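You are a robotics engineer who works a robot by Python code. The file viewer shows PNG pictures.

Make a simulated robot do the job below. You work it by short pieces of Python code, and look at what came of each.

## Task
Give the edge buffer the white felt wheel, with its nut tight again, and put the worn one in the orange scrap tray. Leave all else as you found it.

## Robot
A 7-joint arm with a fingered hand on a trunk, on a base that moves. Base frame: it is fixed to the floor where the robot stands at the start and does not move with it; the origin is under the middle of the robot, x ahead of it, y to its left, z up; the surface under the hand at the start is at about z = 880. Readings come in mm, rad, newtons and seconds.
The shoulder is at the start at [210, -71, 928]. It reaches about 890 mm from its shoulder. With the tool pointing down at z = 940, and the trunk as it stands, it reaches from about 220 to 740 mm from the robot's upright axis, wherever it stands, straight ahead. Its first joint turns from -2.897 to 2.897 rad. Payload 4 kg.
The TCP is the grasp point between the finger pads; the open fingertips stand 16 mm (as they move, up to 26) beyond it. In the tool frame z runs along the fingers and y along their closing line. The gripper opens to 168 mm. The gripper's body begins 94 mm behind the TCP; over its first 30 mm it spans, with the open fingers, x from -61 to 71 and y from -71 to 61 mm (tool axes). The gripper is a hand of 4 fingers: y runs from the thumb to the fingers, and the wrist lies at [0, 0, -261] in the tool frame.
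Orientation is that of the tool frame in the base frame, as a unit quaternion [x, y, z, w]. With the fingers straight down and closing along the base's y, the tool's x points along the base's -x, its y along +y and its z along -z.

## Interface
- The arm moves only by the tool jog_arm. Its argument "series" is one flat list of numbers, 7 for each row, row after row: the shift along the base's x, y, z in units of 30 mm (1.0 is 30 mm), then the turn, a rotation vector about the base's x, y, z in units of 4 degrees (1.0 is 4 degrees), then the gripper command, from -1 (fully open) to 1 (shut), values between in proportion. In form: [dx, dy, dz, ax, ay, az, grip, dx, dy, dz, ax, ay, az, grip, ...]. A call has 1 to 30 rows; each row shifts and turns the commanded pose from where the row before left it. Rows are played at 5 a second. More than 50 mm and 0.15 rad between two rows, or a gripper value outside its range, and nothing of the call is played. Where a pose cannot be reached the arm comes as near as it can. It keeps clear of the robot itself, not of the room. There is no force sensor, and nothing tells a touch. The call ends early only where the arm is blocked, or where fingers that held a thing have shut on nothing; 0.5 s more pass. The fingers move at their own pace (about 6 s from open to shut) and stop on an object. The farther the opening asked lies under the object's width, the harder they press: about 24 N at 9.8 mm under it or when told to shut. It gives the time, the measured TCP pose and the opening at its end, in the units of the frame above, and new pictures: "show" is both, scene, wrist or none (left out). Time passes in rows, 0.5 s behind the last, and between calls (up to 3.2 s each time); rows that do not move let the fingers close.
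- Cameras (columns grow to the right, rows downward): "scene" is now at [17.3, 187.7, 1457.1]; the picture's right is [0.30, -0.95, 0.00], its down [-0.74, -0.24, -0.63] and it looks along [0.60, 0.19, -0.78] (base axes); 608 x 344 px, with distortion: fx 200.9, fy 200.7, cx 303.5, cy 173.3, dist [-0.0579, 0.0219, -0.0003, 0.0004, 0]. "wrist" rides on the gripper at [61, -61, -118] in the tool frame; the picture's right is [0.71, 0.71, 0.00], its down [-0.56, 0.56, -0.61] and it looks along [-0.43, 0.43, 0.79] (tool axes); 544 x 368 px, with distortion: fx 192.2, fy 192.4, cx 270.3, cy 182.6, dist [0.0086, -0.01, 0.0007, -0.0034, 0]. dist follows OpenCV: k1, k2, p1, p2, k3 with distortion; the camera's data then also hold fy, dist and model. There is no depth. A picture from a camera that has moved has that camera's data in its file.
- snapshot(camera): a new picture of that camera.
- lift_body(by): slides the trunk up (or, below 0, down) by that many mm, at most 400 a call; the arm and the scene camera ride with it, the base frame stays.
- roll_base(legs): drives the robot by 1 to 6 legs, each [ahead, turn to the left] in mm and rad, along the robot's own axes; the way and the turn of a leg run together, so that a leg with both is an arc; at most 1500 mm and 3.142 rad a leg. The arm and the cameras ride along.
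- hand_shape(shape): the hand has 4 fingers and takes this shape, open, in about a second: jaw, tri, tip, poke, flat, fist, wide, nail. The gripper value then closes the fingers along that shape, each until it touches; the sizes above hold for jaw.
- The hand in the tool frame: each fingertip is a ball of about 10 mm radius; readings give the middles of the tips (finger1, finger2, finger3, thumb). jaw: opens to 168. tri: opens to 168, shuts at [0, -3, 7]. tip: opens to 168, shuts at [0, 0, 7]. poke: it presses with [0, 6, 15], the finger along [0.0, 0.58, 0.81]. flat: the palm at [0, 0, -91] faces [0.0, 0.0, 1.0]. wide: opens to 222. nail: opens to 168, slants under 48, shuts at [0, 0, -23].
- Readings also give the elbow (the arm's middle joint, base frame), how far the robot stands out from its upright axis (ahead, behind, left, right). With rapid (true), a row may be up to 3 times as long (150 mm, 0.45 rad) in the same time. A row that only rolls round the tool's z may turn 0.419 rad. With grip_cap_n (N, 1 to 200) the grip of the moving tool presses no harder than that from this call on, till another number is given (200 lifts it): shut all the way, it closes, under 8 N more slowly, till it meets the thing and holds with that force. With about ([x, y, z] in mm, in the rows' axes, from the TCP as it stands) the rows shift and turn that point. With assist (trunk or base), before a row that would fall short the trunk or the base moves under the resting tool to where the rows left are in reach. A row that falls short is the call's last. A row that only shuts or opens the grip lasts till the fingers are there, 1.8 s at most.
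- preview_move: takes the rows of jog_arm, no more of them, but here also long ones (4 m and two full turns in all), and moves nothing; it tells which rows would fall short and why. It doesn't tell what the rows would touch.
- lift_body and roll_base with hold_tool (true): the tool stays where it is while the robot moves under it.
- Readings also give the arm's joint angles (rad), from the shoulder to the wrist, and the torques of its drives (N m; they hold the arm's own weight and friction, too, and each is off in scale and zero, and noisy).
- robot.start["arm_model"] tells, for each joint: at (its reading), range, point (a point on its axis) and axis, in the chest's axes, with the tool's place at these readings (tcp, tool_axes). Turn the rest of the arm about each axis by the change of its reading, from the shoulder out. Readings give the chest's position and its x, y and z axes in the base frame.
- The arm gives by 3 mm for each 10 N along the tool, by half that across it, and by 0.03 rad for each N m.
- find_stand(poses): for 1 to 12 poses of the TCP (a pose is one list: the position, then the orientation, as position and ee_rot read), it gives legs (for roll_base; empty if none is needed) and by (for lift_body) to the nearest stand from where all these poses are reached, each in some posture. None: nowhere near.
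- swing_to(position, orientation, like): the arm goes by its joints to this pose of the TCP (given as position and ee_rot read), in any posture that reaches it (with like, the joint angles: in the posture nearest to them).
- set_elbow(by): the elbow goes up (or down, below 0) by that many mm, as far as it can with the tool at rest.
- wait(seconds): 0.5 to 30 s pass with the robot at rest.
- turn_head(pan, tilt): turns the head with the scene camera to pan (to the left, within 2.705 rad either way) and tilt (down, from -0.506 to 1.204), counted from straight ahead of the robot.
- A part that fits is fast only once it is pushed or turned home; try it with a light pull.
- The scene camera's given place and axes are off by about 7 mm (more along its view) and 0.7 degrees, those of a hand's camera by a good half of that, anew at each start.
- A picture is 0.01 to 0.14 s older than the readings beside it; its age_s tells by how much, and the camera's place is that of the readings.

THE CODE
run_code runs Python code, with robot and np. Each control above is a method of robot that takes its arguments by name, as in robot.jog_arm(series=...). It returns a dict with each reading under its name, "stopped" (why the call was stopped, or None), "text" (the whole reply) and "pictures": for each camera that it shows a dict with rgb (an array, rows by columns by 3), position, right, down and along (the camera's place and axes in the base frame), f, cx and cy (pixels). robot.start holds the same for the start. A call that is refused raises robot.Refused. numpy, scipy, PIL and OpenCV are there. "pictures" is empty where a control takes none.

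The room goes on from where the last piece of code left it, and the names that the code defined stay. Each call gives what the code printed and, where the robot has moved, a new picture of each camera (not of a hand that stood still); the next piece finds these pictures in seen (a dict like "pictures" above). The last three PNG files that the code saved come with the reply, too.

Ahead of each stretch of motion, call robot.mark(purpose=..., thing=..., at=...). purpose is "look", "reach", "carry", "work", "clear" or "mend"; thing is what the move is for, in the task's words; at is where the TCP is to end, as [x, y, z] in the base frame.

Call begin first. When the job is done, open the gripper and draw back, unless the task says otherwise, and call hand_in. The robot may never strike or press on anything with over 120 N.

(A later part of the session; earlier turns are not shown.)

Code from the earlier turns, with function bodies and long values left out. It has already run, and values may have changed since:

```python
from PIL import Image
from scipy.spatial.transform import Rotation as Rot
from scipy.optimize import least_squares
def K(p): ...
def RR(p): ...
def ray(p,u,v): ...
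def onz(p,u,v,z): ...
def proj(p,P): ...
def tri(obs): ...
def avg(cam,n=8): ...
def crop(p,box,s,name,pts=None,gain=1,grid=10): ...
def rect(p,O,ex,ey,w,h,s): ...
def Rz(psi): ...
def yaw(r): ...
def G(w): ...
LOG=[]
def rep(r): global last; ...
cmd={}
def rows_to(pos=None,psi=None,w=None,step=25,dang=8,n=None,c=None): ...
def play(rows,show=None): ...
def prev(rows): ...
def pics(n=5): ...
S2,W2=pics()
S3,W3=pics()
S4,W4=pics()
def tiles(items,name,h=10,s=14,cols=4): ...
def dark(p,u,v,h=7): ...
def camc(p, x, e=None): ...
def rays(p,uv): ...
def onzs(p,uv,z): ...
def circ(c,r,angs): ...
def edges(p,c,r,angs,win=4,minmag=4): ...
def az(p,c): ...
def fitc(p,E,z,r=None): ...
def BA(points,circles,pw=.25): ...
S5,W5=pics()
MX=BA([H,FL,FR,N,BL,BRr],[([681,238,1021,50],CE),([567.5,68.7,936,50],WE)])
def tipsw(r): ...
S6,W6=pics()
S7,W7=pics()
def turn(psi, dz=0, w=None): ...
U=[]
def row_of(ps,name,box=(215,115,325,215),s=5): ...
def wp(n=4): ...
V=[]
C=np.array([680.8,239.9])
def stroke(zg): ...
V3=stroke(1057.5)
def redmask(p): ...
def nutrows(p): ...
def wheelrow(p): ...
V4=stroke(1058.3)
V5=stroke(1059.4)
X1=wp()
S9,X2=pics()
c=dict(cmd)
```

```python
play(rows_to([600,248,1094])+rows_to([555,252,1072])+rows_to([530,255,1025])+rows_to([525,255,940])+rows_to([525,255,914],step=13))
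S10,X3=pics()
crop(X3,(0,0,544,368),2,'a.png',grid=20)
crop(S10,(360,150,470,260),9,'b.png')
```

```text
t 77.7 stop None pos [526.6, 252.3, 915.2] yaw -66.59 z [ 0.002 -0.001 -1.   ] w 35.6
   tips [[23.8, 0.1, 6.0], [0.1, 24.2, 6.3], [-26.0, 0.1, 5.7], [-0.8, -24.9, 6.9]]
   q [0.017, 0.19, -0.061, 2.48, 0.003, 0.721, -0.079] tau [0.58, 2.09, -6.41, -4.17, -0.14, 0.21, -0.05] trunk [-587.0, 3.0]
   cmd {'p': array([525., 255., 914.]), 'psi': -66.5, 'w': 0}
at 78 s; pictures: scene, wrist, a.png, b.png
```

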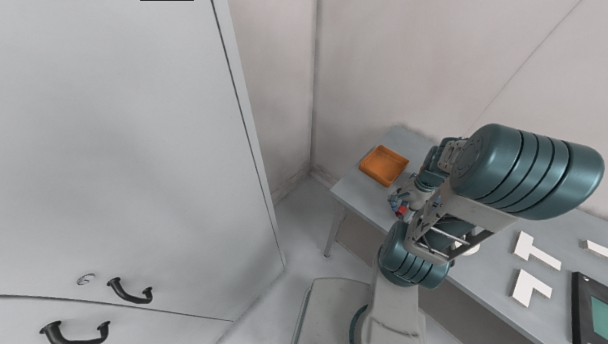

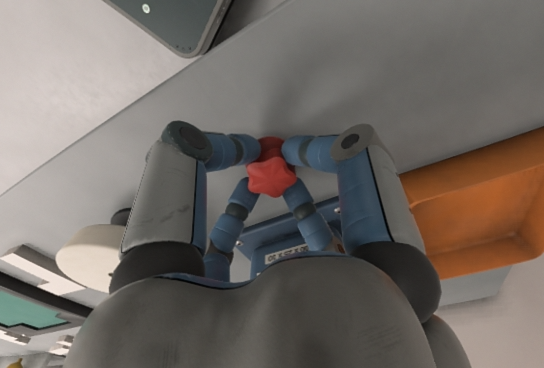

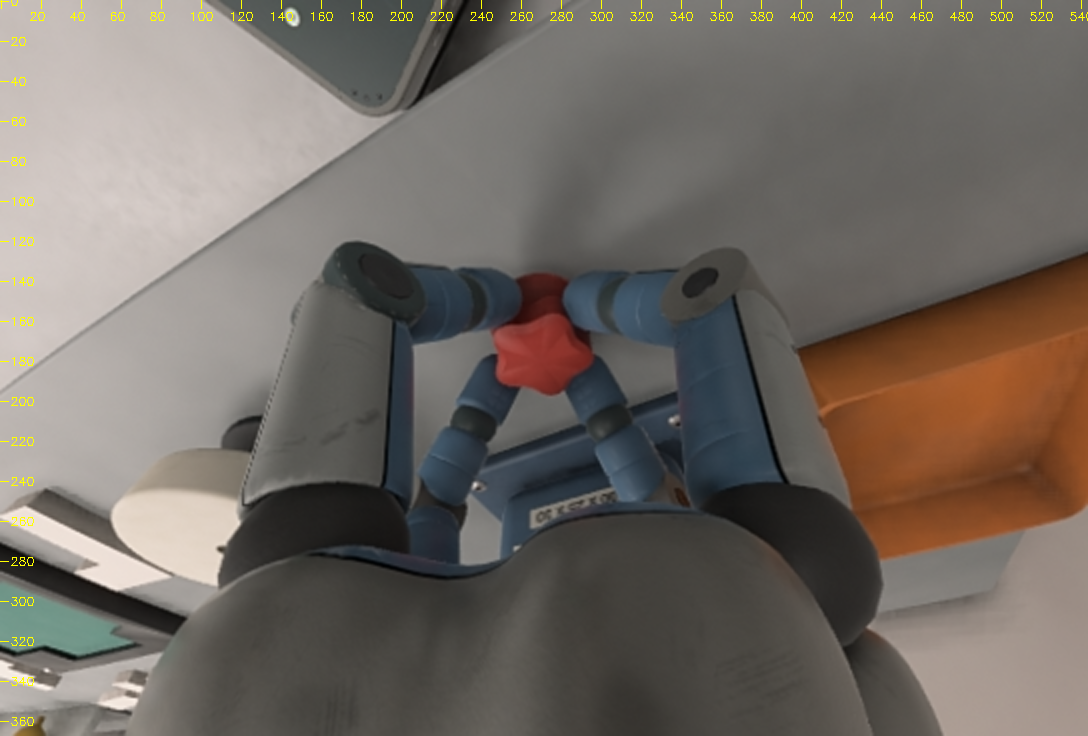

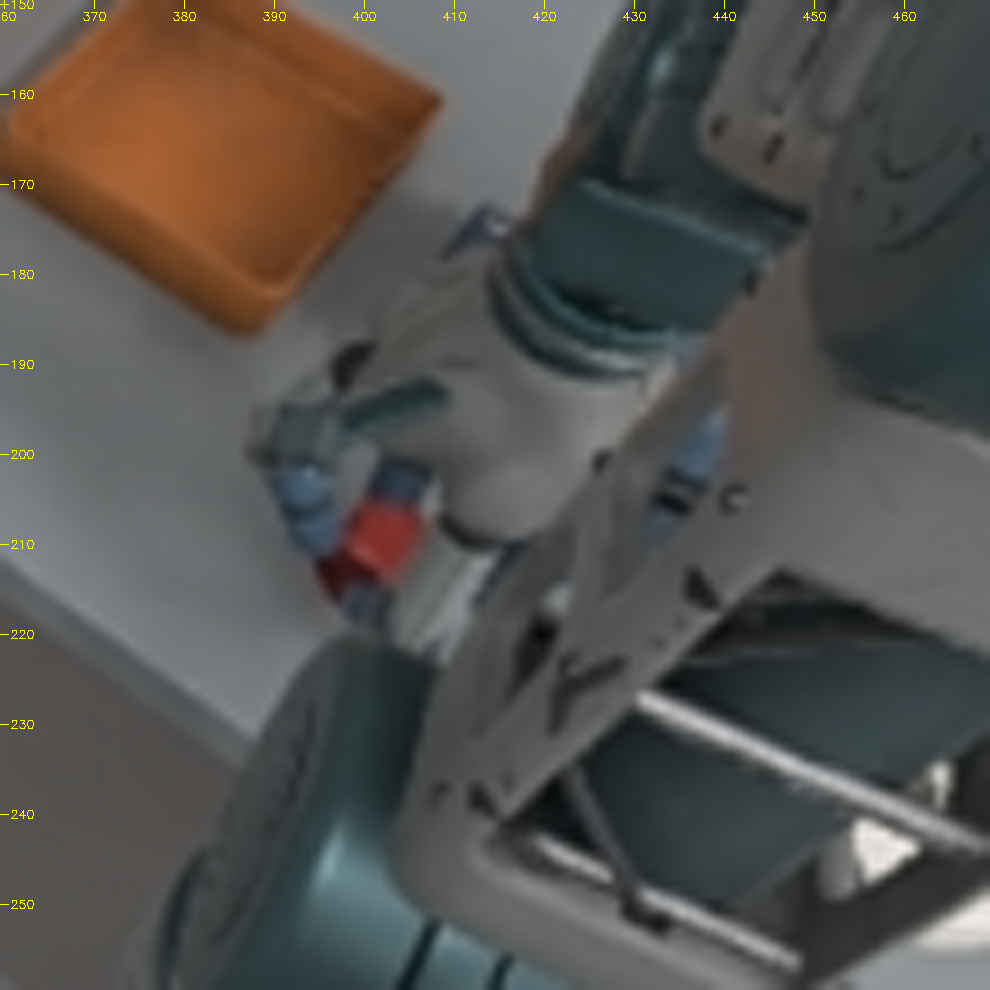

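```python
t0=np.array(last['joint torques'])
for z in (908.5,906,903.5):
    play(rows_to([525,255,z],n=1)); d=np.array(last['joint torques'])-t0; print(d)
    if d[2]+d[3]>1.6: break
X4=wp(); row_of([X3,X4],'a.png',(205,85,335,215),6)
```

```text
t 78.5 stop None pos [526.2, 253.1, 909.6] yaw -66.59 z [ 0.002 -0.001 -1.   ] w 35.6
   tips [[23.8, 0.1, 6.0], [0.1, 24.2, 6.3], [-26.0, 0.1, 5.7], [-0.8, -24.9, 6.9]]
   q [0.017, 0.188, -0.042, 2.485, 0.003, 0.698, -0.077] tau [0.53, 1.7, -6.56, -4.34, -0.11, 0.16, -0.04] trunk [-587.0, 3.0]
   cmd {'p': array([525. , 255. , 908.5]), 'psi': -66.5, 'w': 0}
[-0.05 -0.39 -0.15 -0.17  0.03 -0.05  0.01]
t 79.2 stop None pos [527.1, 253.0, 907.6] yaw -66.59 z [ 0.002 -0.001 -1.   ] w 35.6
   tips [[23.8, 0.1, 6.0], [0.1, 24.2, 6.3], [-26.0, 0.1, 5.7], [-0.8, -24.9, 6.9]]
   q [0.017, 0.188, -0.035, 2.489, 0.003, 0.688, -0.077] tau [0.59, 1.77, -6.79, -4.26, -0.14, 0.18, -0.04] trunk [-587.0, 3.0]
   cmd {'p': array([525., 255., 906.]), 'psi': -66.5, 'w': 0}
[ 0.01 -0.32 -0.38 -0.09  0.   -0.03  0.01]
t 80.0 stop None pos [527.0, 253.6, 904.7] yaw -66.59 z [ 0.002 -0.001 -1.   ] w 35.3
   tips [[23.8, 0.1, 6.0], [0.1, 24.2, 6.3], [-26.0, 0.1, 5.7], [-0.8, -24.9, 6.9]]
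   q [0.016, 0.188, -0.026, 2.492, 0.003, 0.674, -0.075] tau [0.07, 1.87, -6.67, -4.11, -0.14, 0.07, -0.02] trunk [-587.0, 3.0]
   cmd {'p': array([525. , 255. , 903.5]), 'psi': -66.5, 'w': 0}
[-0.51 -0.22 -0.26  0.06  0.   -0.14  0.03]
at 80 s; pictures: scene, wrist, a.png
```

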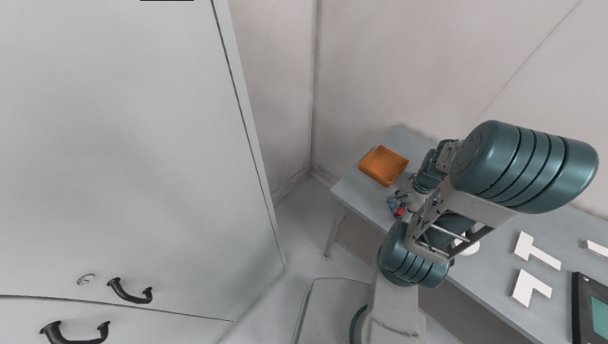

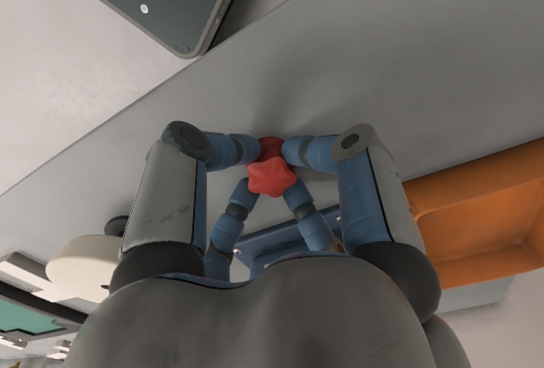

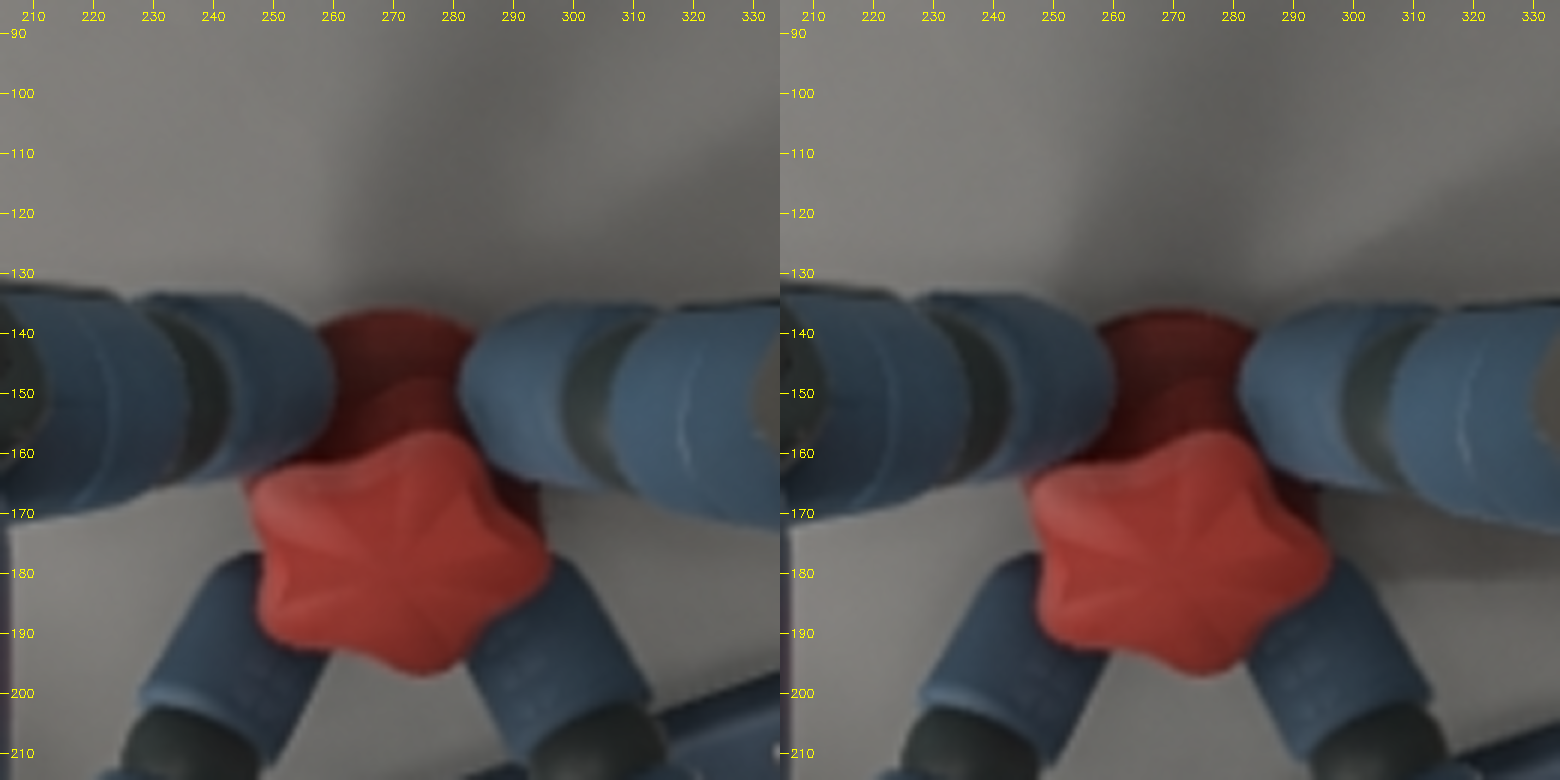

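```python
t0=np.mean([r['joint torques'] for r in LOG[-4:]],0)
for z in (900.5,898,895.5):
    play(rows_to([525,255,z],n=1)); d=np.array(last['joint torques'])-t0; print(d)
    if d[2]+d[3]>1.4: break
X5=wp(); row_of([X4,X5],'a.png',(205,85,335,215),6)
```

```text
t 80.7 stop None pos [526.5, 254.5, 904.0] yaw -66.59 z [ 0.003 -0.002 -1.   ] w 35.3
   tips [[23.8, 0.1, 6.0], [0.1, 24.2, 6.3], [-26.0, 0.1, 5.7], [-0.8, -24.9, 6.9]]
   q [0.014, 0.188, -0.021, 2.494, 0.003, 0.667, -0.073] tau [0.1, 1.6, -4.94, -3.17, -0.06, 0.01, -0.05] trunk [-587.0, 3.0]
   cmd {'p': array([525. , 255. , 900.5]), 'psi': -66.5, 'w': 0}
[-0.342 -0.258  1.667  1.05   0.073 -0.145 -0.013]
at 81 s; pictures: scene, wrist, a.png
```

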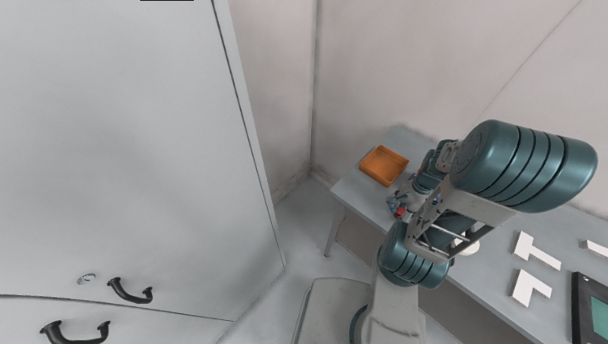

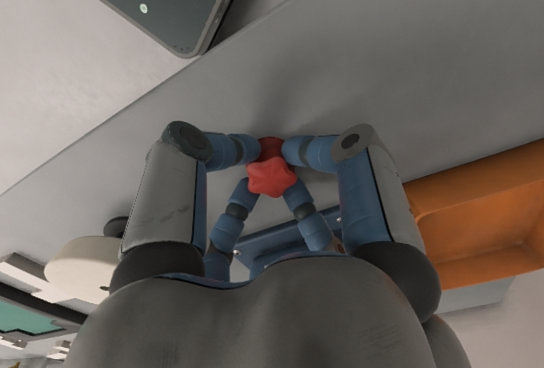

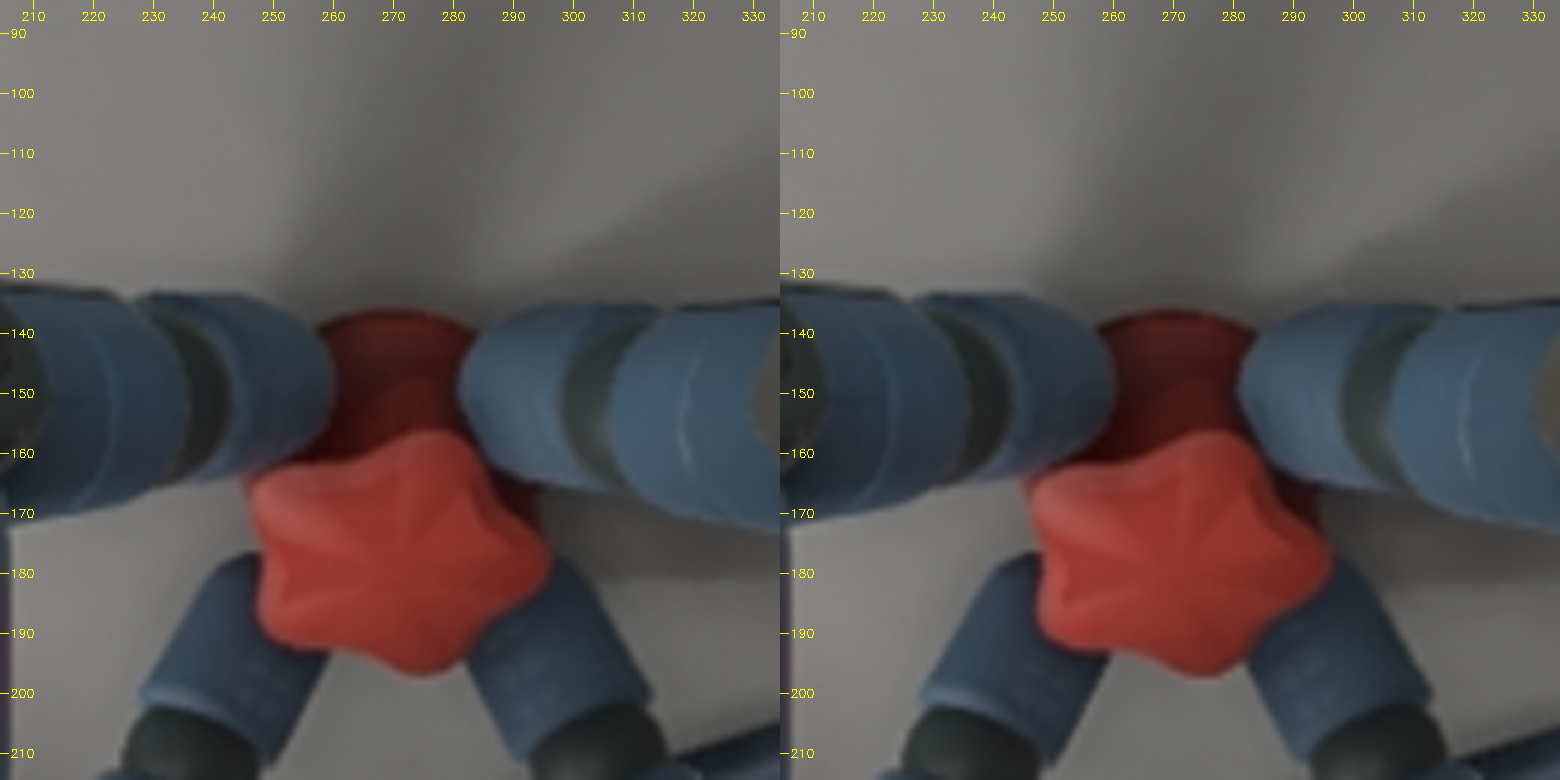

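```python
robot.mark(purpose='clear',thing='nut of the edge buffer',at=[525,255,960])
play(rows_to([525,255,902.5],w=64,n=1)+rows_to(n=1)); XN=wp()
assert last['grip_width']>52
play(rows_to([525,255,960],step=20)); XN2=wp()
robot.mark(purpose='reach',thing='worn wheel',at=[681,240,1021])
play(rows_to([535,254,1040],-58,90)+rows_to([570,250,1072],-52,128)+rows_to([660,242,1076],-42)+rows_to([681,240,1062],-40))
S11,Y0=pics()
row_of([XN,XN2],'a.png',(205,85,335,215),6)
crop(Y0,(170,60,370,230),6,'b.png')
Image.fromarray(np.hstack([rect(camc(p,MX),[672,440,920],[0,-1,0],[-1,0,0],220,220,2.3) for p in (X2,W7,U[1])])).save('c.png')
```

```text
t 81.7 stop None pos [527.0, 253.9, 902.6] yaw -66.59 z [ 0.002 -0.001 -1.   ] w 64.3
   tips [[41.0, 0.2, 7.3], [0.4, 41.3, 6.0], [-41.4, -0.5, 7.4], [-0.3, -41.6, 5.7]]
   q [0.016, 0.188, -0.019, 2.494, 0.003, 0.665, -0.073] tau [0.65, 1.81, -6.73, -3.95, -0.16, 0.1, -0.06] trunk [-587.0, 3.0]
   cmd {'p': array([525. , 255. , 902.5]), 'psi': -66.5, 'w': 64}
t 82.8 stop None pos [525.5, 253.3, 959.4] yaw -66.59 z [ 0.002 -0.001 -1.   ] w 64.7
   tips [[41.5, -0.4, 7.6], [0.4, 41.3, 6.0], [-41.4, -0.5, 7.4], [-0.3, -41.6, 5.7]]
   q [0.014, 0.19, -0.185, 2.416, 0.003, 0.909, -0.077] tau [0.64, 1.74, -5.01, -5.29, -0.02, 0.1, -0.03] trunk [-587.0, 3.0]
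   cmd {'p': array([525., 255., 960.]), 'psi': -66.5, 'w': 64}
t 85.7 stop None pos [681.8, 239.3, 1060.9] yaw -40.13 z [ 0.001  0.002 -1.   ] w 126.6
   tips [[73.3, 0.2, 7.1], [0.2, 72.4, 8.0], [-73.2, 0.5, 7.3], [-0.3, -73.3, 5.6]]
   q [0.223, 0.065, 0.213, 1.588, -0.002, 1.34, -0.62] tau [0.0, 1.87, -11.24, -5.86, -0.16, 0.03, 0.02] trunk [-587.0, 3.0]
   cmd {'p': array([ 681.,  240., 1062.]), 'psi': -40, 'w': 128}
at 86 s; pictures: scene, wrist, a.png, b.png, c.png
```

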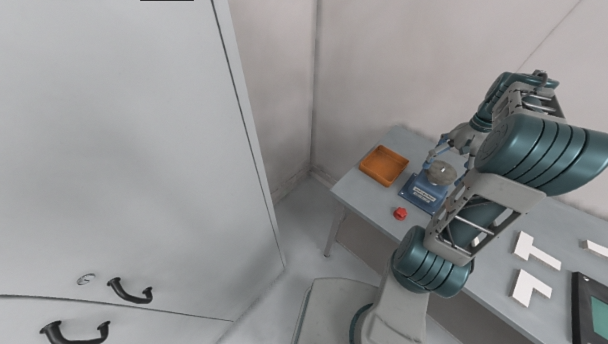

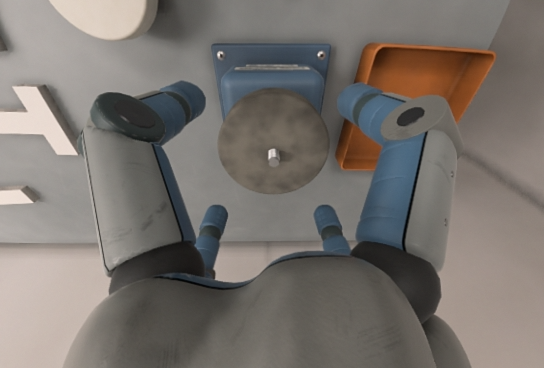

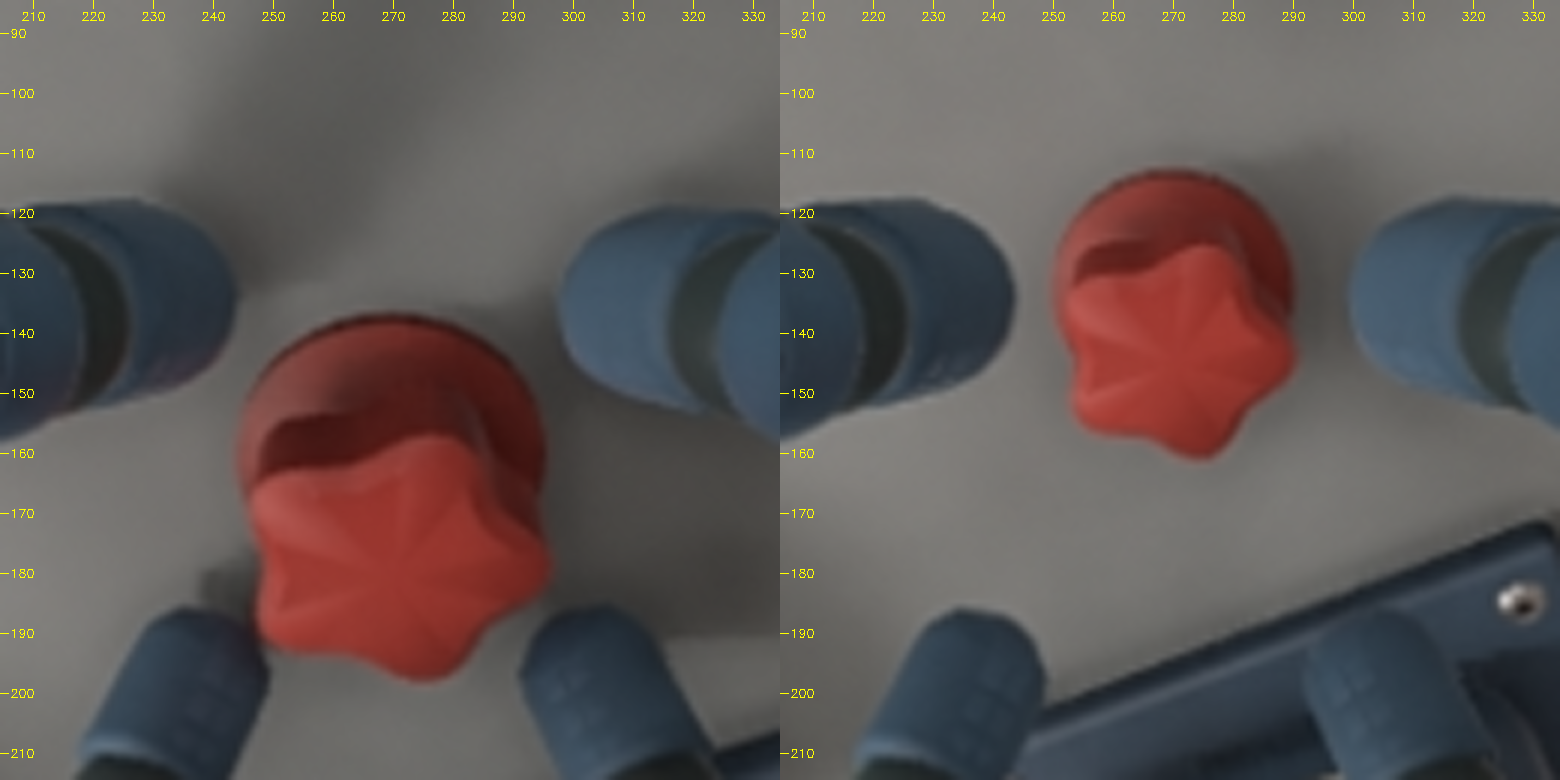

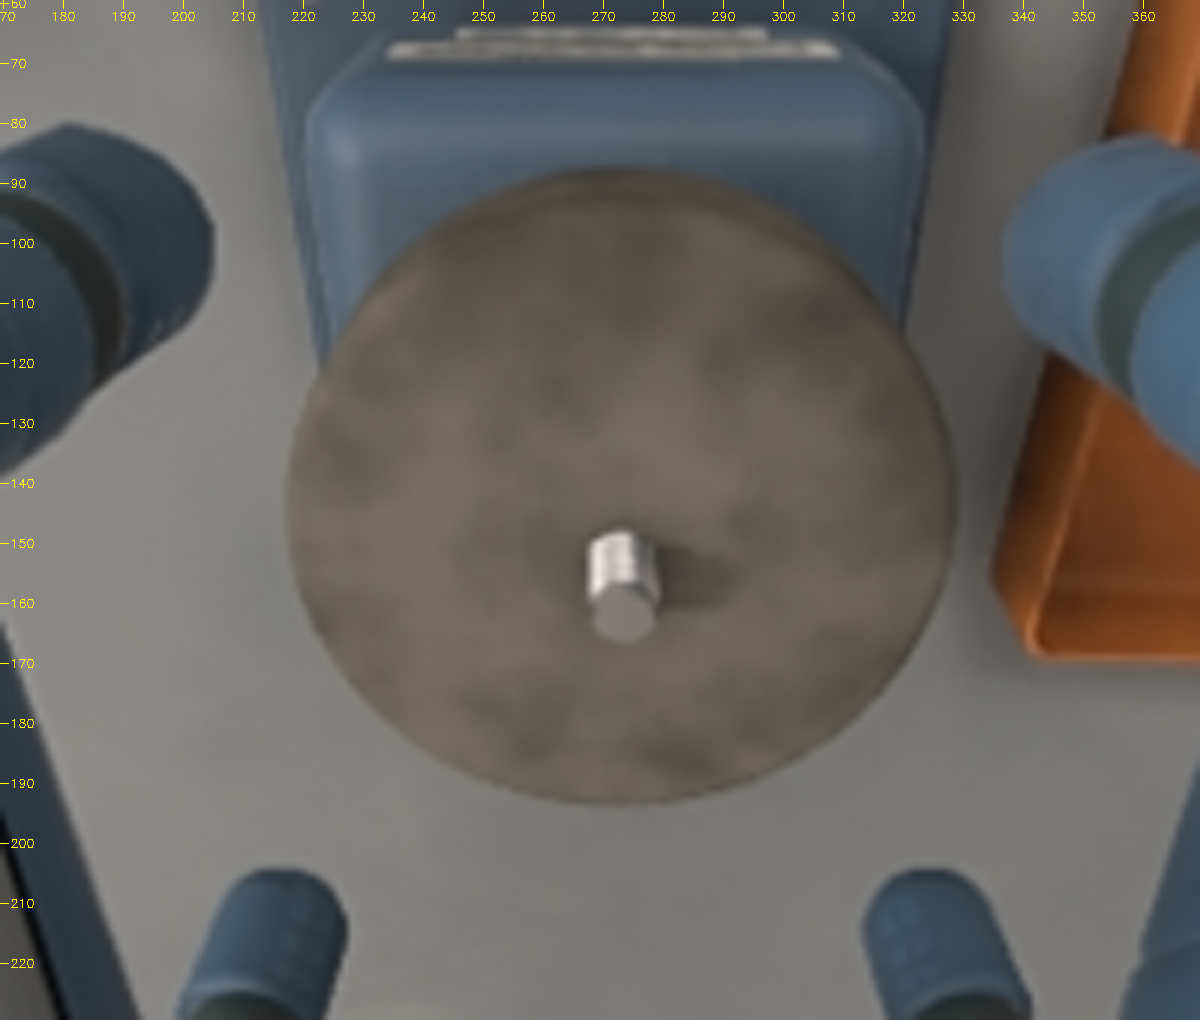

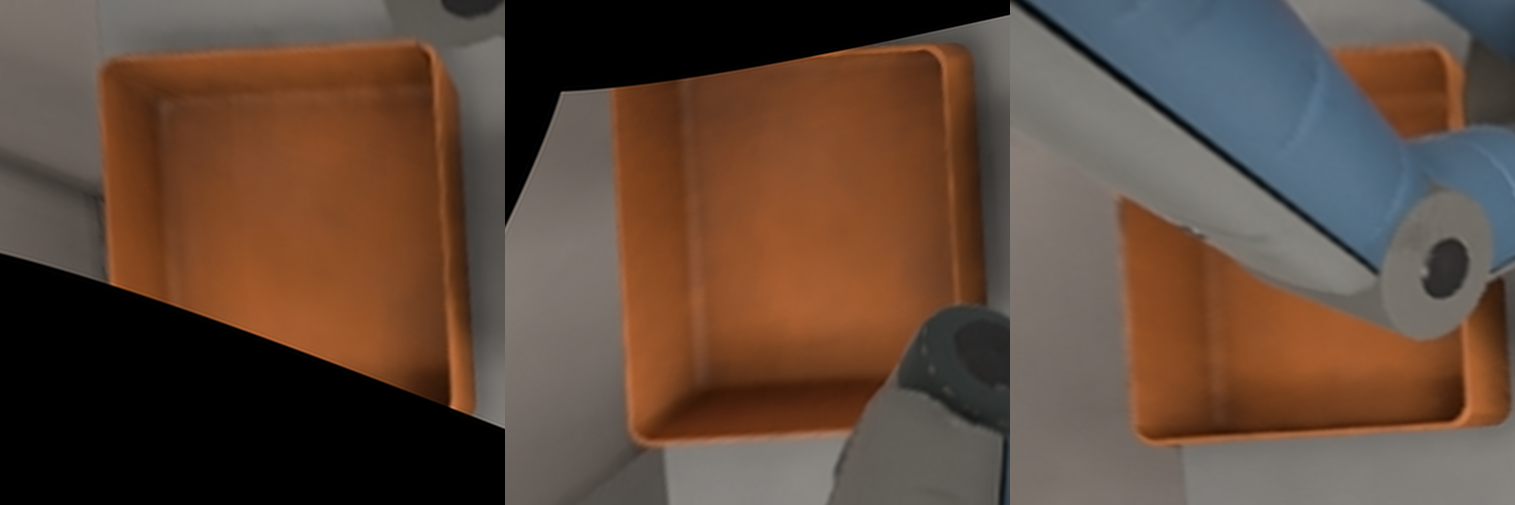

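```python
def toolcam(p):
    q=dict(p); q['position']=TCAM[0]; q['right'],q['down'],q['along']=TCAM[1]; return camc(q,MX)
ps=[];Rs=[]
for p in [W2,W3,W4,W5,W6,W7,X1,X2,X3,Y0]:
    Rm=Rot.from_quat(p['r']['ee_rot']); ps.append(Rm.inv().apply(np.array(p['position'])-p['r']['position'])); Rs.append(RR(p)@Rm.as_matrix())
TCAM=(np.mean(ps,0),np.mean(Rs,0)); print(TCAM,np.std(ps,0))
def fit3(p,E,r,c0):
    f=least_squares(lambda x:np.linalg.norm(onzs(p,E,x[2])[:,:2]-x[:2],axis=1)-r,c0,loss='soft_l1',f_scale=.2); return f.x,float(np.median(abs(f.fun)))
T=toolcam(Y0)
E=edges(T,[1.5,1.5,34.5],49.3,np.arange(135-105,135+106,4.),4)
print('wheel in tool',fit3(T,E,49.3,[0,0,35]),fit3(T,E,50,[0,0,35]),fitc(T,E,35))
for z in (18,20,22): print('spindle top',onz(T,273.4,161.4,z))
print('spindle foot near edge',onz(T,272.9,147.8,35))
print('nut in hand', [onz(T,269.7,179.6,z) for z in (-3,-1.5,0)])
for w,(u,v) in {168:(147,117),128:(127,112),70:(165,125),35:(190,138)}.items():
    d=ray(T,u,v);o=T['position']; print(w,o+d*(13-o[0])/d[0])
crop(Y0,(205,75,340,205),8,'a.png',pts=np.vstack([E,proj(T,[[0,0,z] for z in (0,10,20,35)])]))
```

```text
(array([  60.901,  -60.956, -118.113]), array([[ 0.706,  0.708, -0.   ],
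       [-0.559,  0.557, -0.615],
       [-0.435,  0.434,  0.789]])) [1.025 1.122 0.991]
wheel in tool (array([ 2.755,  1.291, 33.545]), 0.08475627378150818) (array([ 1.938,  2.183, 35.699]), 0.0860619831601781) (array([ 2.202,  1.894, 49.772]), 0.08653791326356952)
spindle top [ 2.89   0.788 18.   ]
spindle top [ 2.046  1.703 20.   ]
spindle top [ 1.202  2.619 22.   ]
spindle foot near edge [ 5.296 -1.808 35.   ]
nut in hand [array([-1.432,  0.625, -3.   ]), array([-2.237,  1.434, -1.5  ]), array([-3.042,  2.244,  0.   ])]
168 [ 13.    -74.96  -49.824]
128 [ 13.    -79.401 -54.059]
70 [ 13.    -69.424 -47.299]
35 [ 13.    -60.008 -44.345]
at 86 s; pictures: a.png
```

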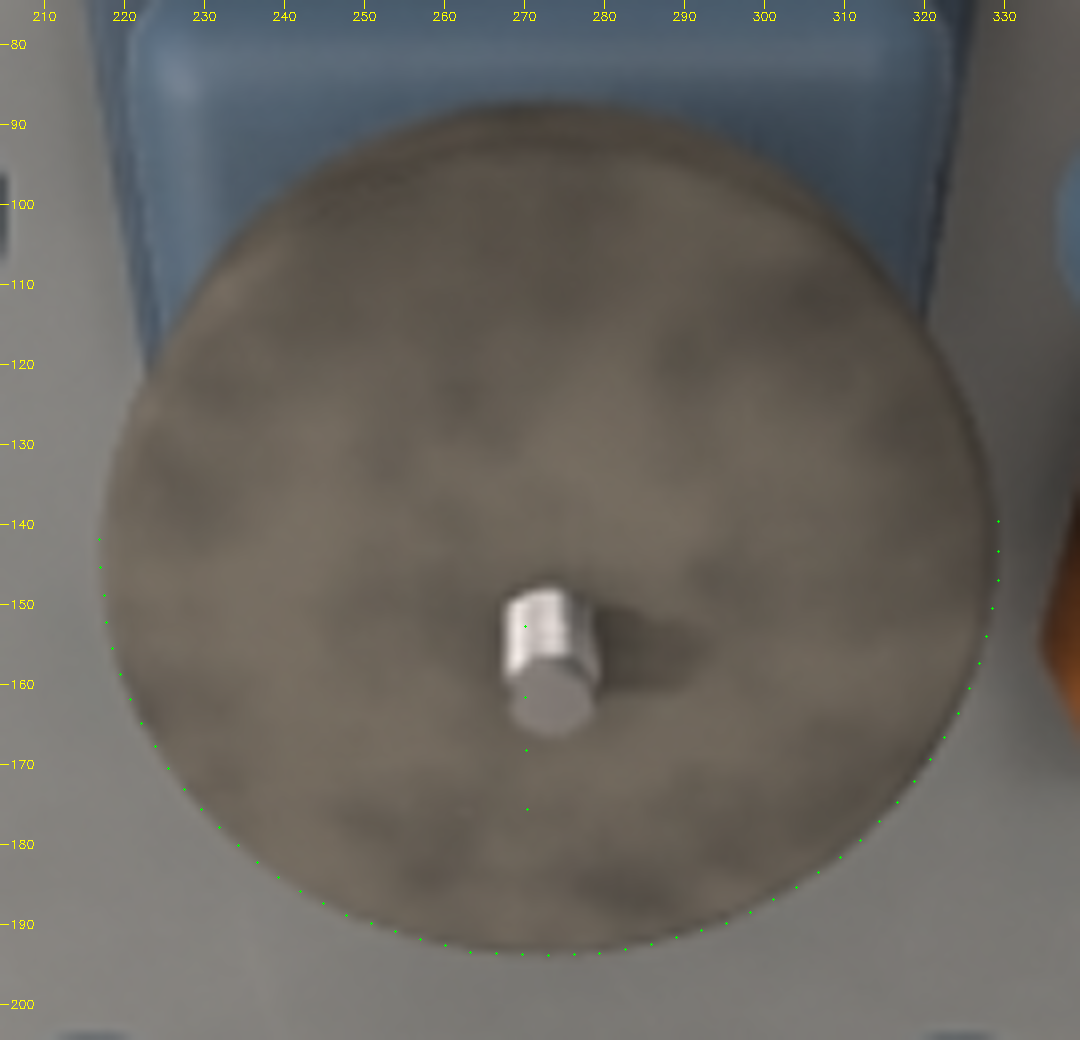

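```python
def tcp_of(p):
    Rt=RR(p).T@RR({'right':TCAM[1][0],'down':TCAM[1][1],'along':TCAM[1][2]}); return np.array(p['position'])-Rt@np.array([61,-61,-118.]),Rt[:,2]
for p in [W5,W6,W7]+U+V+V3+V4+V5+[X1,X2,XN,Y0]: print(p['r']['position'],*tcp_of(p),'%.0f'%yaw(p['r']))
play(rows_to([681,241.7,1023],w=116,step=14)); Y1=wp(); print(tcp_of(Y1))
def wheel_in_tool(p,z0,c=(0,0),name=None,win=4):
    T=toolcam(p); angs=np.r_[np.arange(110,161,3.),np.arange(30,72,3.),np.arange(198,241,3.)]
    E=edges(T,[*c,z0],50,angs,win); x,e=fit3(T,E,50,[*c,z0]); E=edges(T,x,50,angs,1.5); x,e=fit3(T,E,50,x)
    if name: crop(p,(180,85,360,245),6,name,pts=np.vstack([E,proj(T,[[0,0,x[2]],x])]))
    return x,e
print(wheel_in_tool(Y1,-2.5,name='a.png'))
```

```text
[682.2, 239.2, 1050.5] [ 683.939  238.47  1050.529] [ 0.002  0.    -1.   ] 123
[681.5, 239.7, 1053.0] [ 682.43   240.418 1055.37 ] [ 0.001  0.003 -1.   ] 124
[681.8, 240.0, 1052.9] [ 683.053  240.764 1053.252] [-0.004  0.004 -1.   ] 147
[680.5, 240.9, 1054.1] [ 682.166  241.525 1053.775] [ 0.  0. -1.] -116
[680.2, 240.5, 1054.1] [ 680.86   240.345 1054.327] [-0.003  0.001 -1.   ] -20
[679.8, 239.5, 1055.3] [ 684.031  239.652 1054.615] [-0.002 -0.    -1.   ] 87
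[681.2, 240.9, 1055.7] [ 681.151  240.511 1055.374] [-0.001 -0.005 -1.   ] -74
[680.5, 238.8, 1056.4] [ 681.989  240.338 1055.47 ] [-0.004 -0.001 -1.   ] 88
[680.0, 238.6, 1056.7] [ 682.409  237.732 1057.205] [-0.003  0.004 -1.   ] 124
[680.3, 242.1, 1057.6] [ 681.776  242.203 1058.116] [-0.003 -0.    -1.   ] -74
[681.1, 239.9, 1057.6] [ 682.14   239.239 1058.308] [-0.004  0.001 -1.   ] 88
[680.3, 239.0, 1057.8] [ 682.877  240.34  1058.   ] [ 0.001  0.003 -1.   ] 123
[680.1, 242.4, 1058.8] [ 682.111  241.584 1058.023] [-0.    -0.004 -1.   ] -74
[680.2, 240.5, 1058.3] [ 682.346  240.072 1059.407] [-0.001  0.    -1.   ] 88
[680.2, 239.7, 1059.7] [ 683.771  240.816 1058.736] [ 0.001  0.005 -1.   ] 123
[680.4, 241.0, 1061.8] [ 681.797  241.31  1061.196] [ 0.002 -0.004 -1.   ] -74
[680.4, 240.5, 1064.3] [ 681.398  241.218 1064.971] [ 0.005 -0.    -1.   ] -66
[681.4, 238.7, 1096.4] [ 682.667  239.972 1097.181] [ 0.002 -0.001 -1.   ] -67
[527.0, 253.9, 902.6] [526.608 255.098 901.475] [ 0.002 -0.001 -1.   ] -67
[681.8, 239.3, 1060.9] [ 683.28   238.067 1060.433] [ 0.     0.002 -1.   ] -40
t 86.8 stop None pos [681.9, 240.3, 1023.6] yaw -40.24 z [ 0.003  0.003 -1.   ] w 115.3
   tips [[67.2, -0.7, 6.9], [0.0, 66.8, 7.3], [-66.9, -0.2, 7.3], [-0.8, -67.2, 5.1]]
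   q [0.22, 0.066, 0.237, 1.688, -0.002, 1.215, -0.616] tau [0.24, 2.0, -11.65, -5.88, -0.16, 0.17, -0.04] trunk [-587.0, 3.0]
   cmd {'p': array([ 681. ,  241.7, 1023. ]), 'psi': -40, 'w': 116}
(array([ 683.777,  240.17 , 1022.65 ]), array([ 0.003,  0.001, -1.   ]))
(array([-0.034,  1.045, -1.787]), 0.110974633255843)
at 87 s; pictures: scene, wrist, a.png
```

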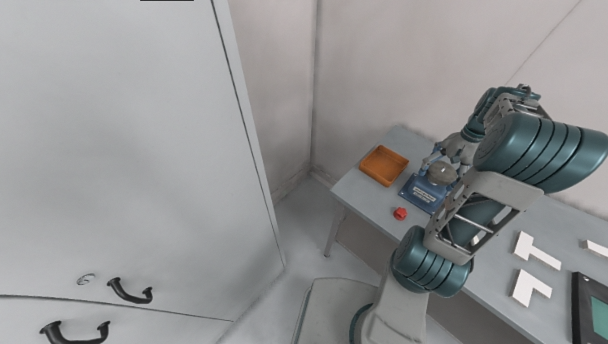

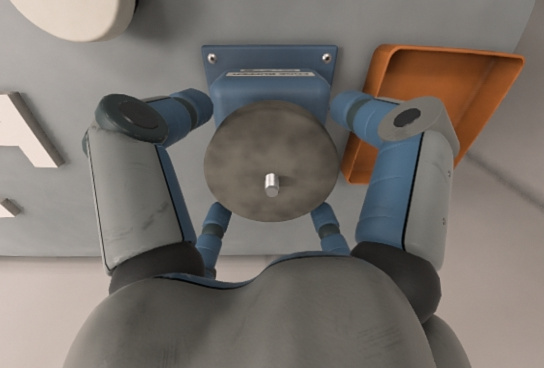

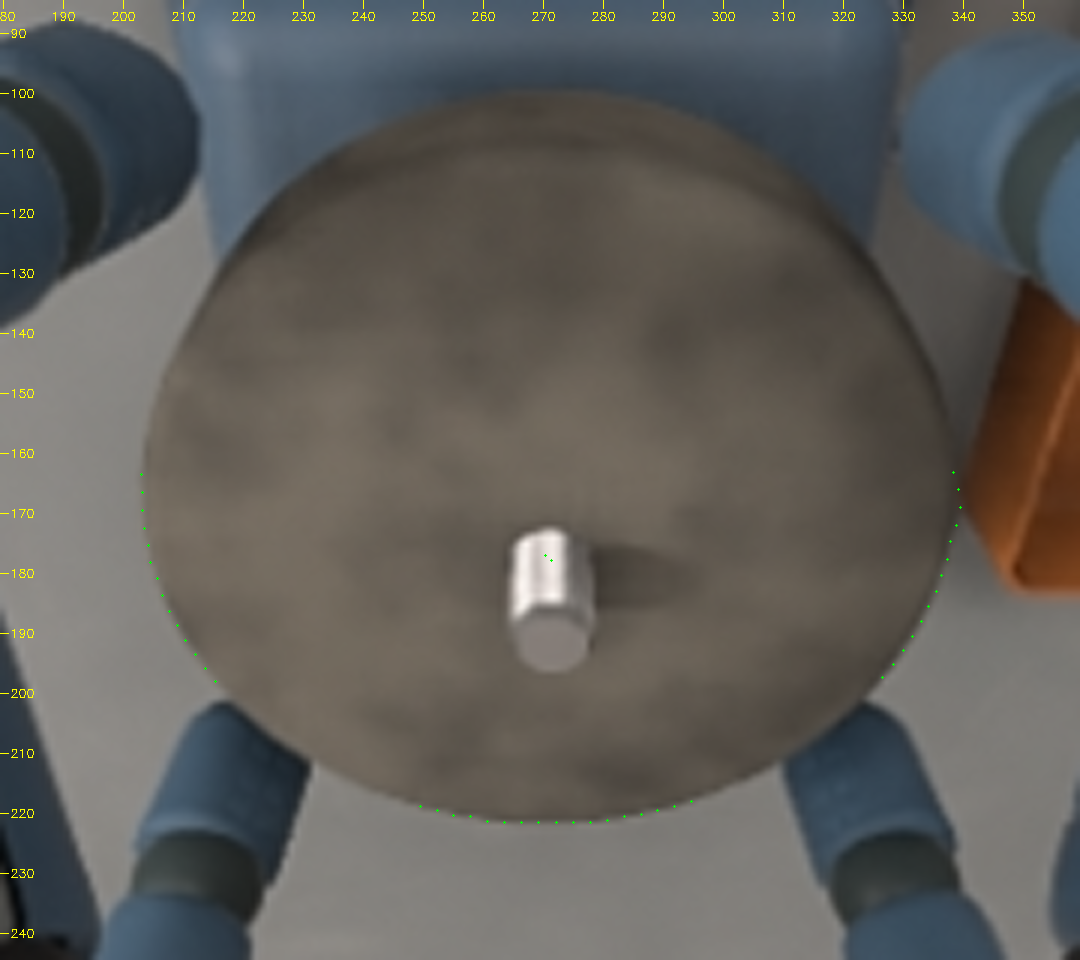

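```python
play(rows_to([681.2,242.4,1021.5],w=0,n=1)+rows_to(n=1)); Y2=wp(); print(tcp_of(Y2))
print(wheel_in_tool(Y2,-3,name='a.png'))
robot.mark(purpose='carry',thing='worn wheel',at=[676,429,903])
assert 90<last['grip_width']<106
play(rows_to([681.2,242.2,1036],step=7)); Y3=wp(); print(tcp_of(Y3))
print(wheel_in_tool(Y3,-3,name='b.png'))
```

```text
t 87.7 stop None pos [679.9, 241.6, 1021.4] yaw -40.24 z [ 0.003  0.003 -1.   ] w 97.9
   tips [[57.6, -0.1, 6.9], [-0.4, 57.7, 7.0], [-58.7, 0.5, 6.7], [-0.2, -59.6, 6.7]]
   q [0.218, 0.065, 0.236, 1.693, -0.002, 1.211, -0.614] tau [0.51, 1.84, -11.81, -6.0, -0.21, 0.01, -0.01] trunk [-587.0, 3.0]
   cmd {'p': array([ 681.2,  242.4, 1021.5]), 'psi': -40, 'w': 0}
(array([ 681.952,  241.974, 1021.953]), array([ 0.002,  0.002, -1.   ]))
(array([-0.936,  1.606, -3.   ]), 0.12256310646570867)
t 88.7 stop None pos [681.2, 240.8, 1035.7] yaw -40.13 z [ 0.001  0.002 -1.   ] w 93.3
   tips [[55.7, -0.9, 7.4], [-0.1, 55.9, 6.5], [-56.0, -0.4, 7.0], [-0.7, -55.9, 6.7]]
   q [0.22, 0.065, 0.225, 1.658, -0.002, 1.257, -0.614] tau [0.81, 1.87, -11.89, -7.24, 0.03, -0.28, -0.08] trunk [-587.0, 3.0]
   cmd {'p': array([ 681.2,  242.2, 1036. ]), 'psi': -40, 'w': 0}
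(array([ 682.657,  240.565, 1035.71 ]), array([ 0.,  0., -1.]))
(array([-1.034,  1.494, -3.089]), 0.09185387023185498)
at 89 s; pictures: scene, wrist, a.png, b.png
```

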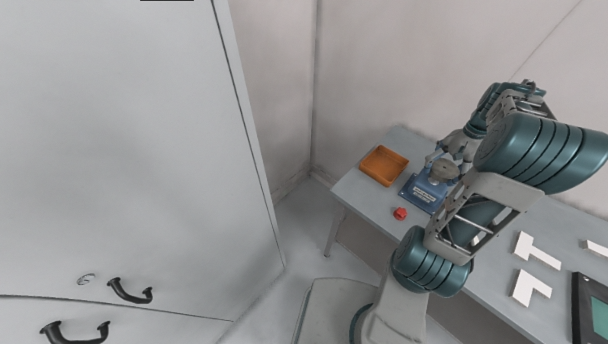

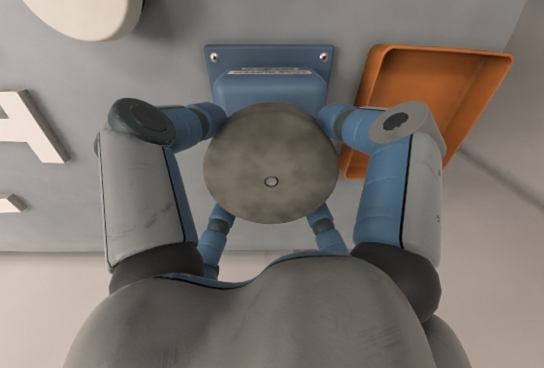

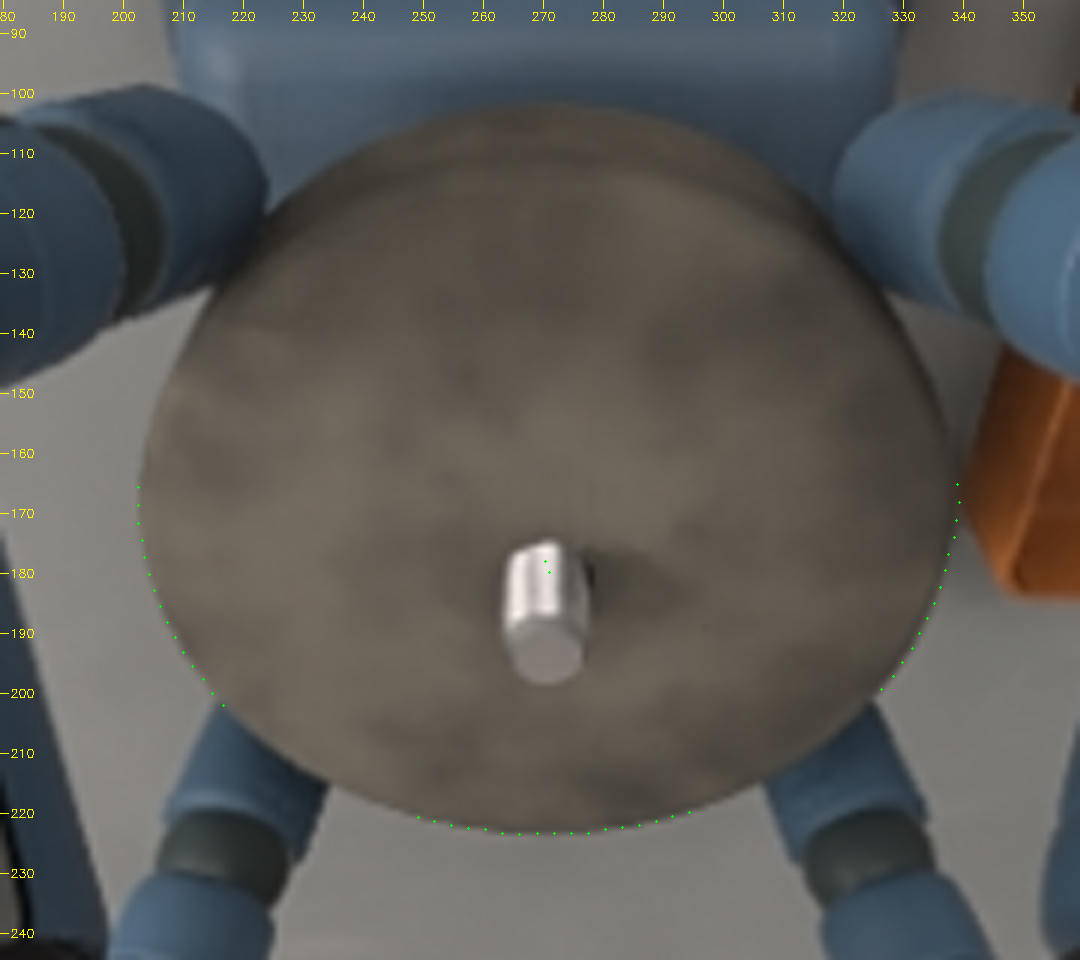

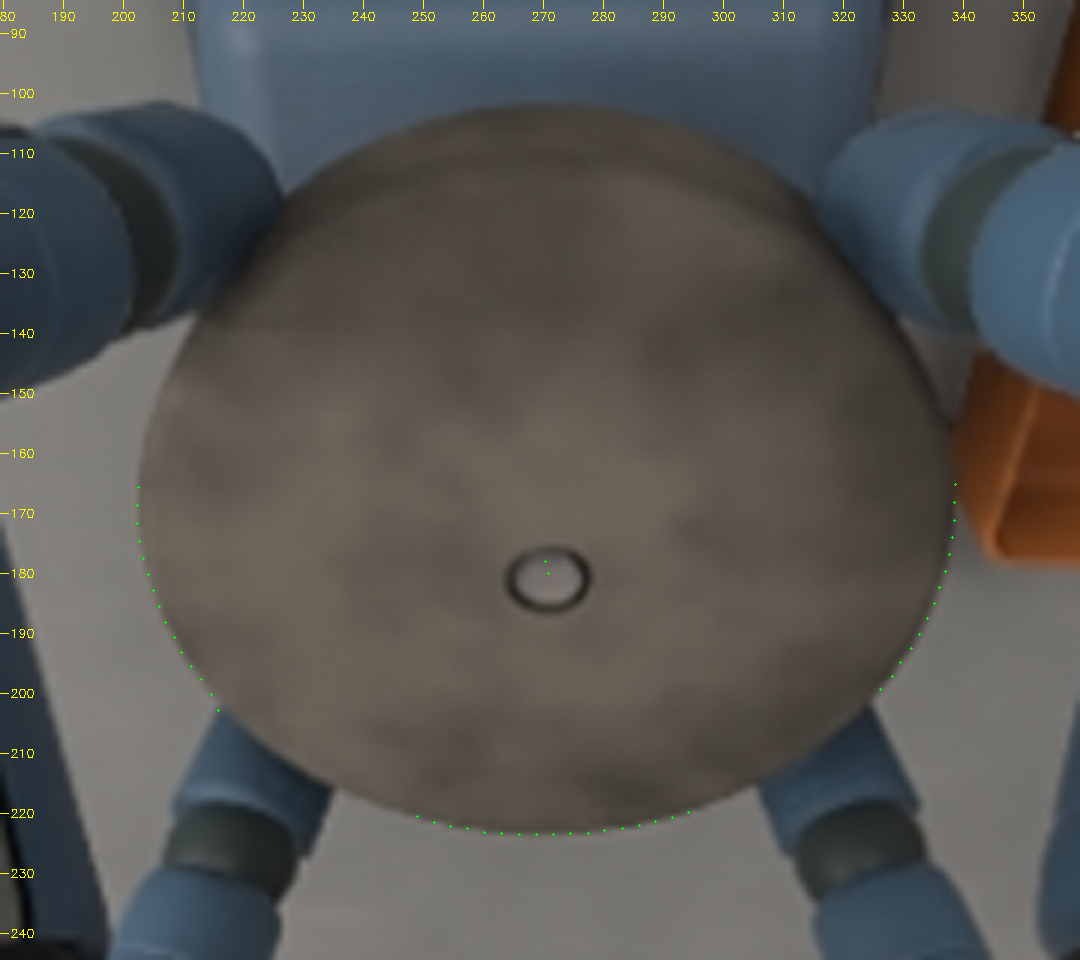

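```python
play(rows_to([681.2,242.2,1057],step=11)); Y4=wp(8); print(tcp_of(Y4)); print(wheel_in_tool(Y4,-3))
assert last['position'][2]>1054.5
rows=rows_to([681.2,242.2,1082],step=13)+rows_to([680,330,1086],-41)+rows_to([677,410,1060],-42)+rows_to([676,429,1010])+rows_to([676,429,955])
prev(rows)
play(rows); S12,Y5=pics()
crop(Y5,(0,0,544,368),2,'a.png',grid=20)
crop(S12,(350,110,480,225),9,'b.png')
Image.fromarray(rect(camc(Y5,MX),[676,429,920],[0,-1,0],[-1,0,0],220,220,4)).save('c.png')
```

```text
t 89.5 stop None pos [681.5, 240.2, 1056.8] yaw -40.24 z [ 0.002 -0.001 -1.   ] w 93.3
   tips [[55.7, -0.9, 7.4], [-0.1, 55.9, 6.5], [-56.0, -0.4, 7.0], [-0.7, -55.9, 6.7]]
   q [0.222, 0.063, 0.211, 1.599, -0.002, 1.328, -0.614] tau [1.01, 1.63, -11.28, -6.74, -0.05, 0.09, -0.09] trunk [-587.0, 3.0]
   cmd {'p': array([ 681.2,  242.2, 1057. ]), 'psi': -40, 'w': 0}
(array([ 681.401,  240.936, 1058.693]), array([ 0.002,  0.001, -1.   ]))
(array([-1.029,  1.546, -3.082]), 0.08721764563717116)
every row is in reach
fingertips at the last pose, as now bent (base frame): [[635.0, 466.0, 948.0], [714.0, 470.0, 948.0], [718.0, 391.0, 948.0], [639.0, 387.0, 949.0]]
t 93.2 stop None pos [676.7, 428.8, 955.8] yaw -41.84 z [ 0.001  0.004 -1.   ] w 93.2
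   tips [[55.7, -0.9, 7.4], [-0.1, 55.9, 6.5], [-56.0, -0.4, 7.0], [-0.7, -55.9, 6.7]]
   q [-0.017, -0.024, 0.583, 1.415, -0.002, 1.14, -0.26] tau [0.55, 1.84, -15.8, -5.72, -0.08, 0.03, -0.03] trunk [-587.0, 3.0]
   cmd {'p': array([676., 429., 955.]), 'psi': -42, 'w': 0}
at 93 s; pictures: scene, wrist, a.png, b.png, c.png
```

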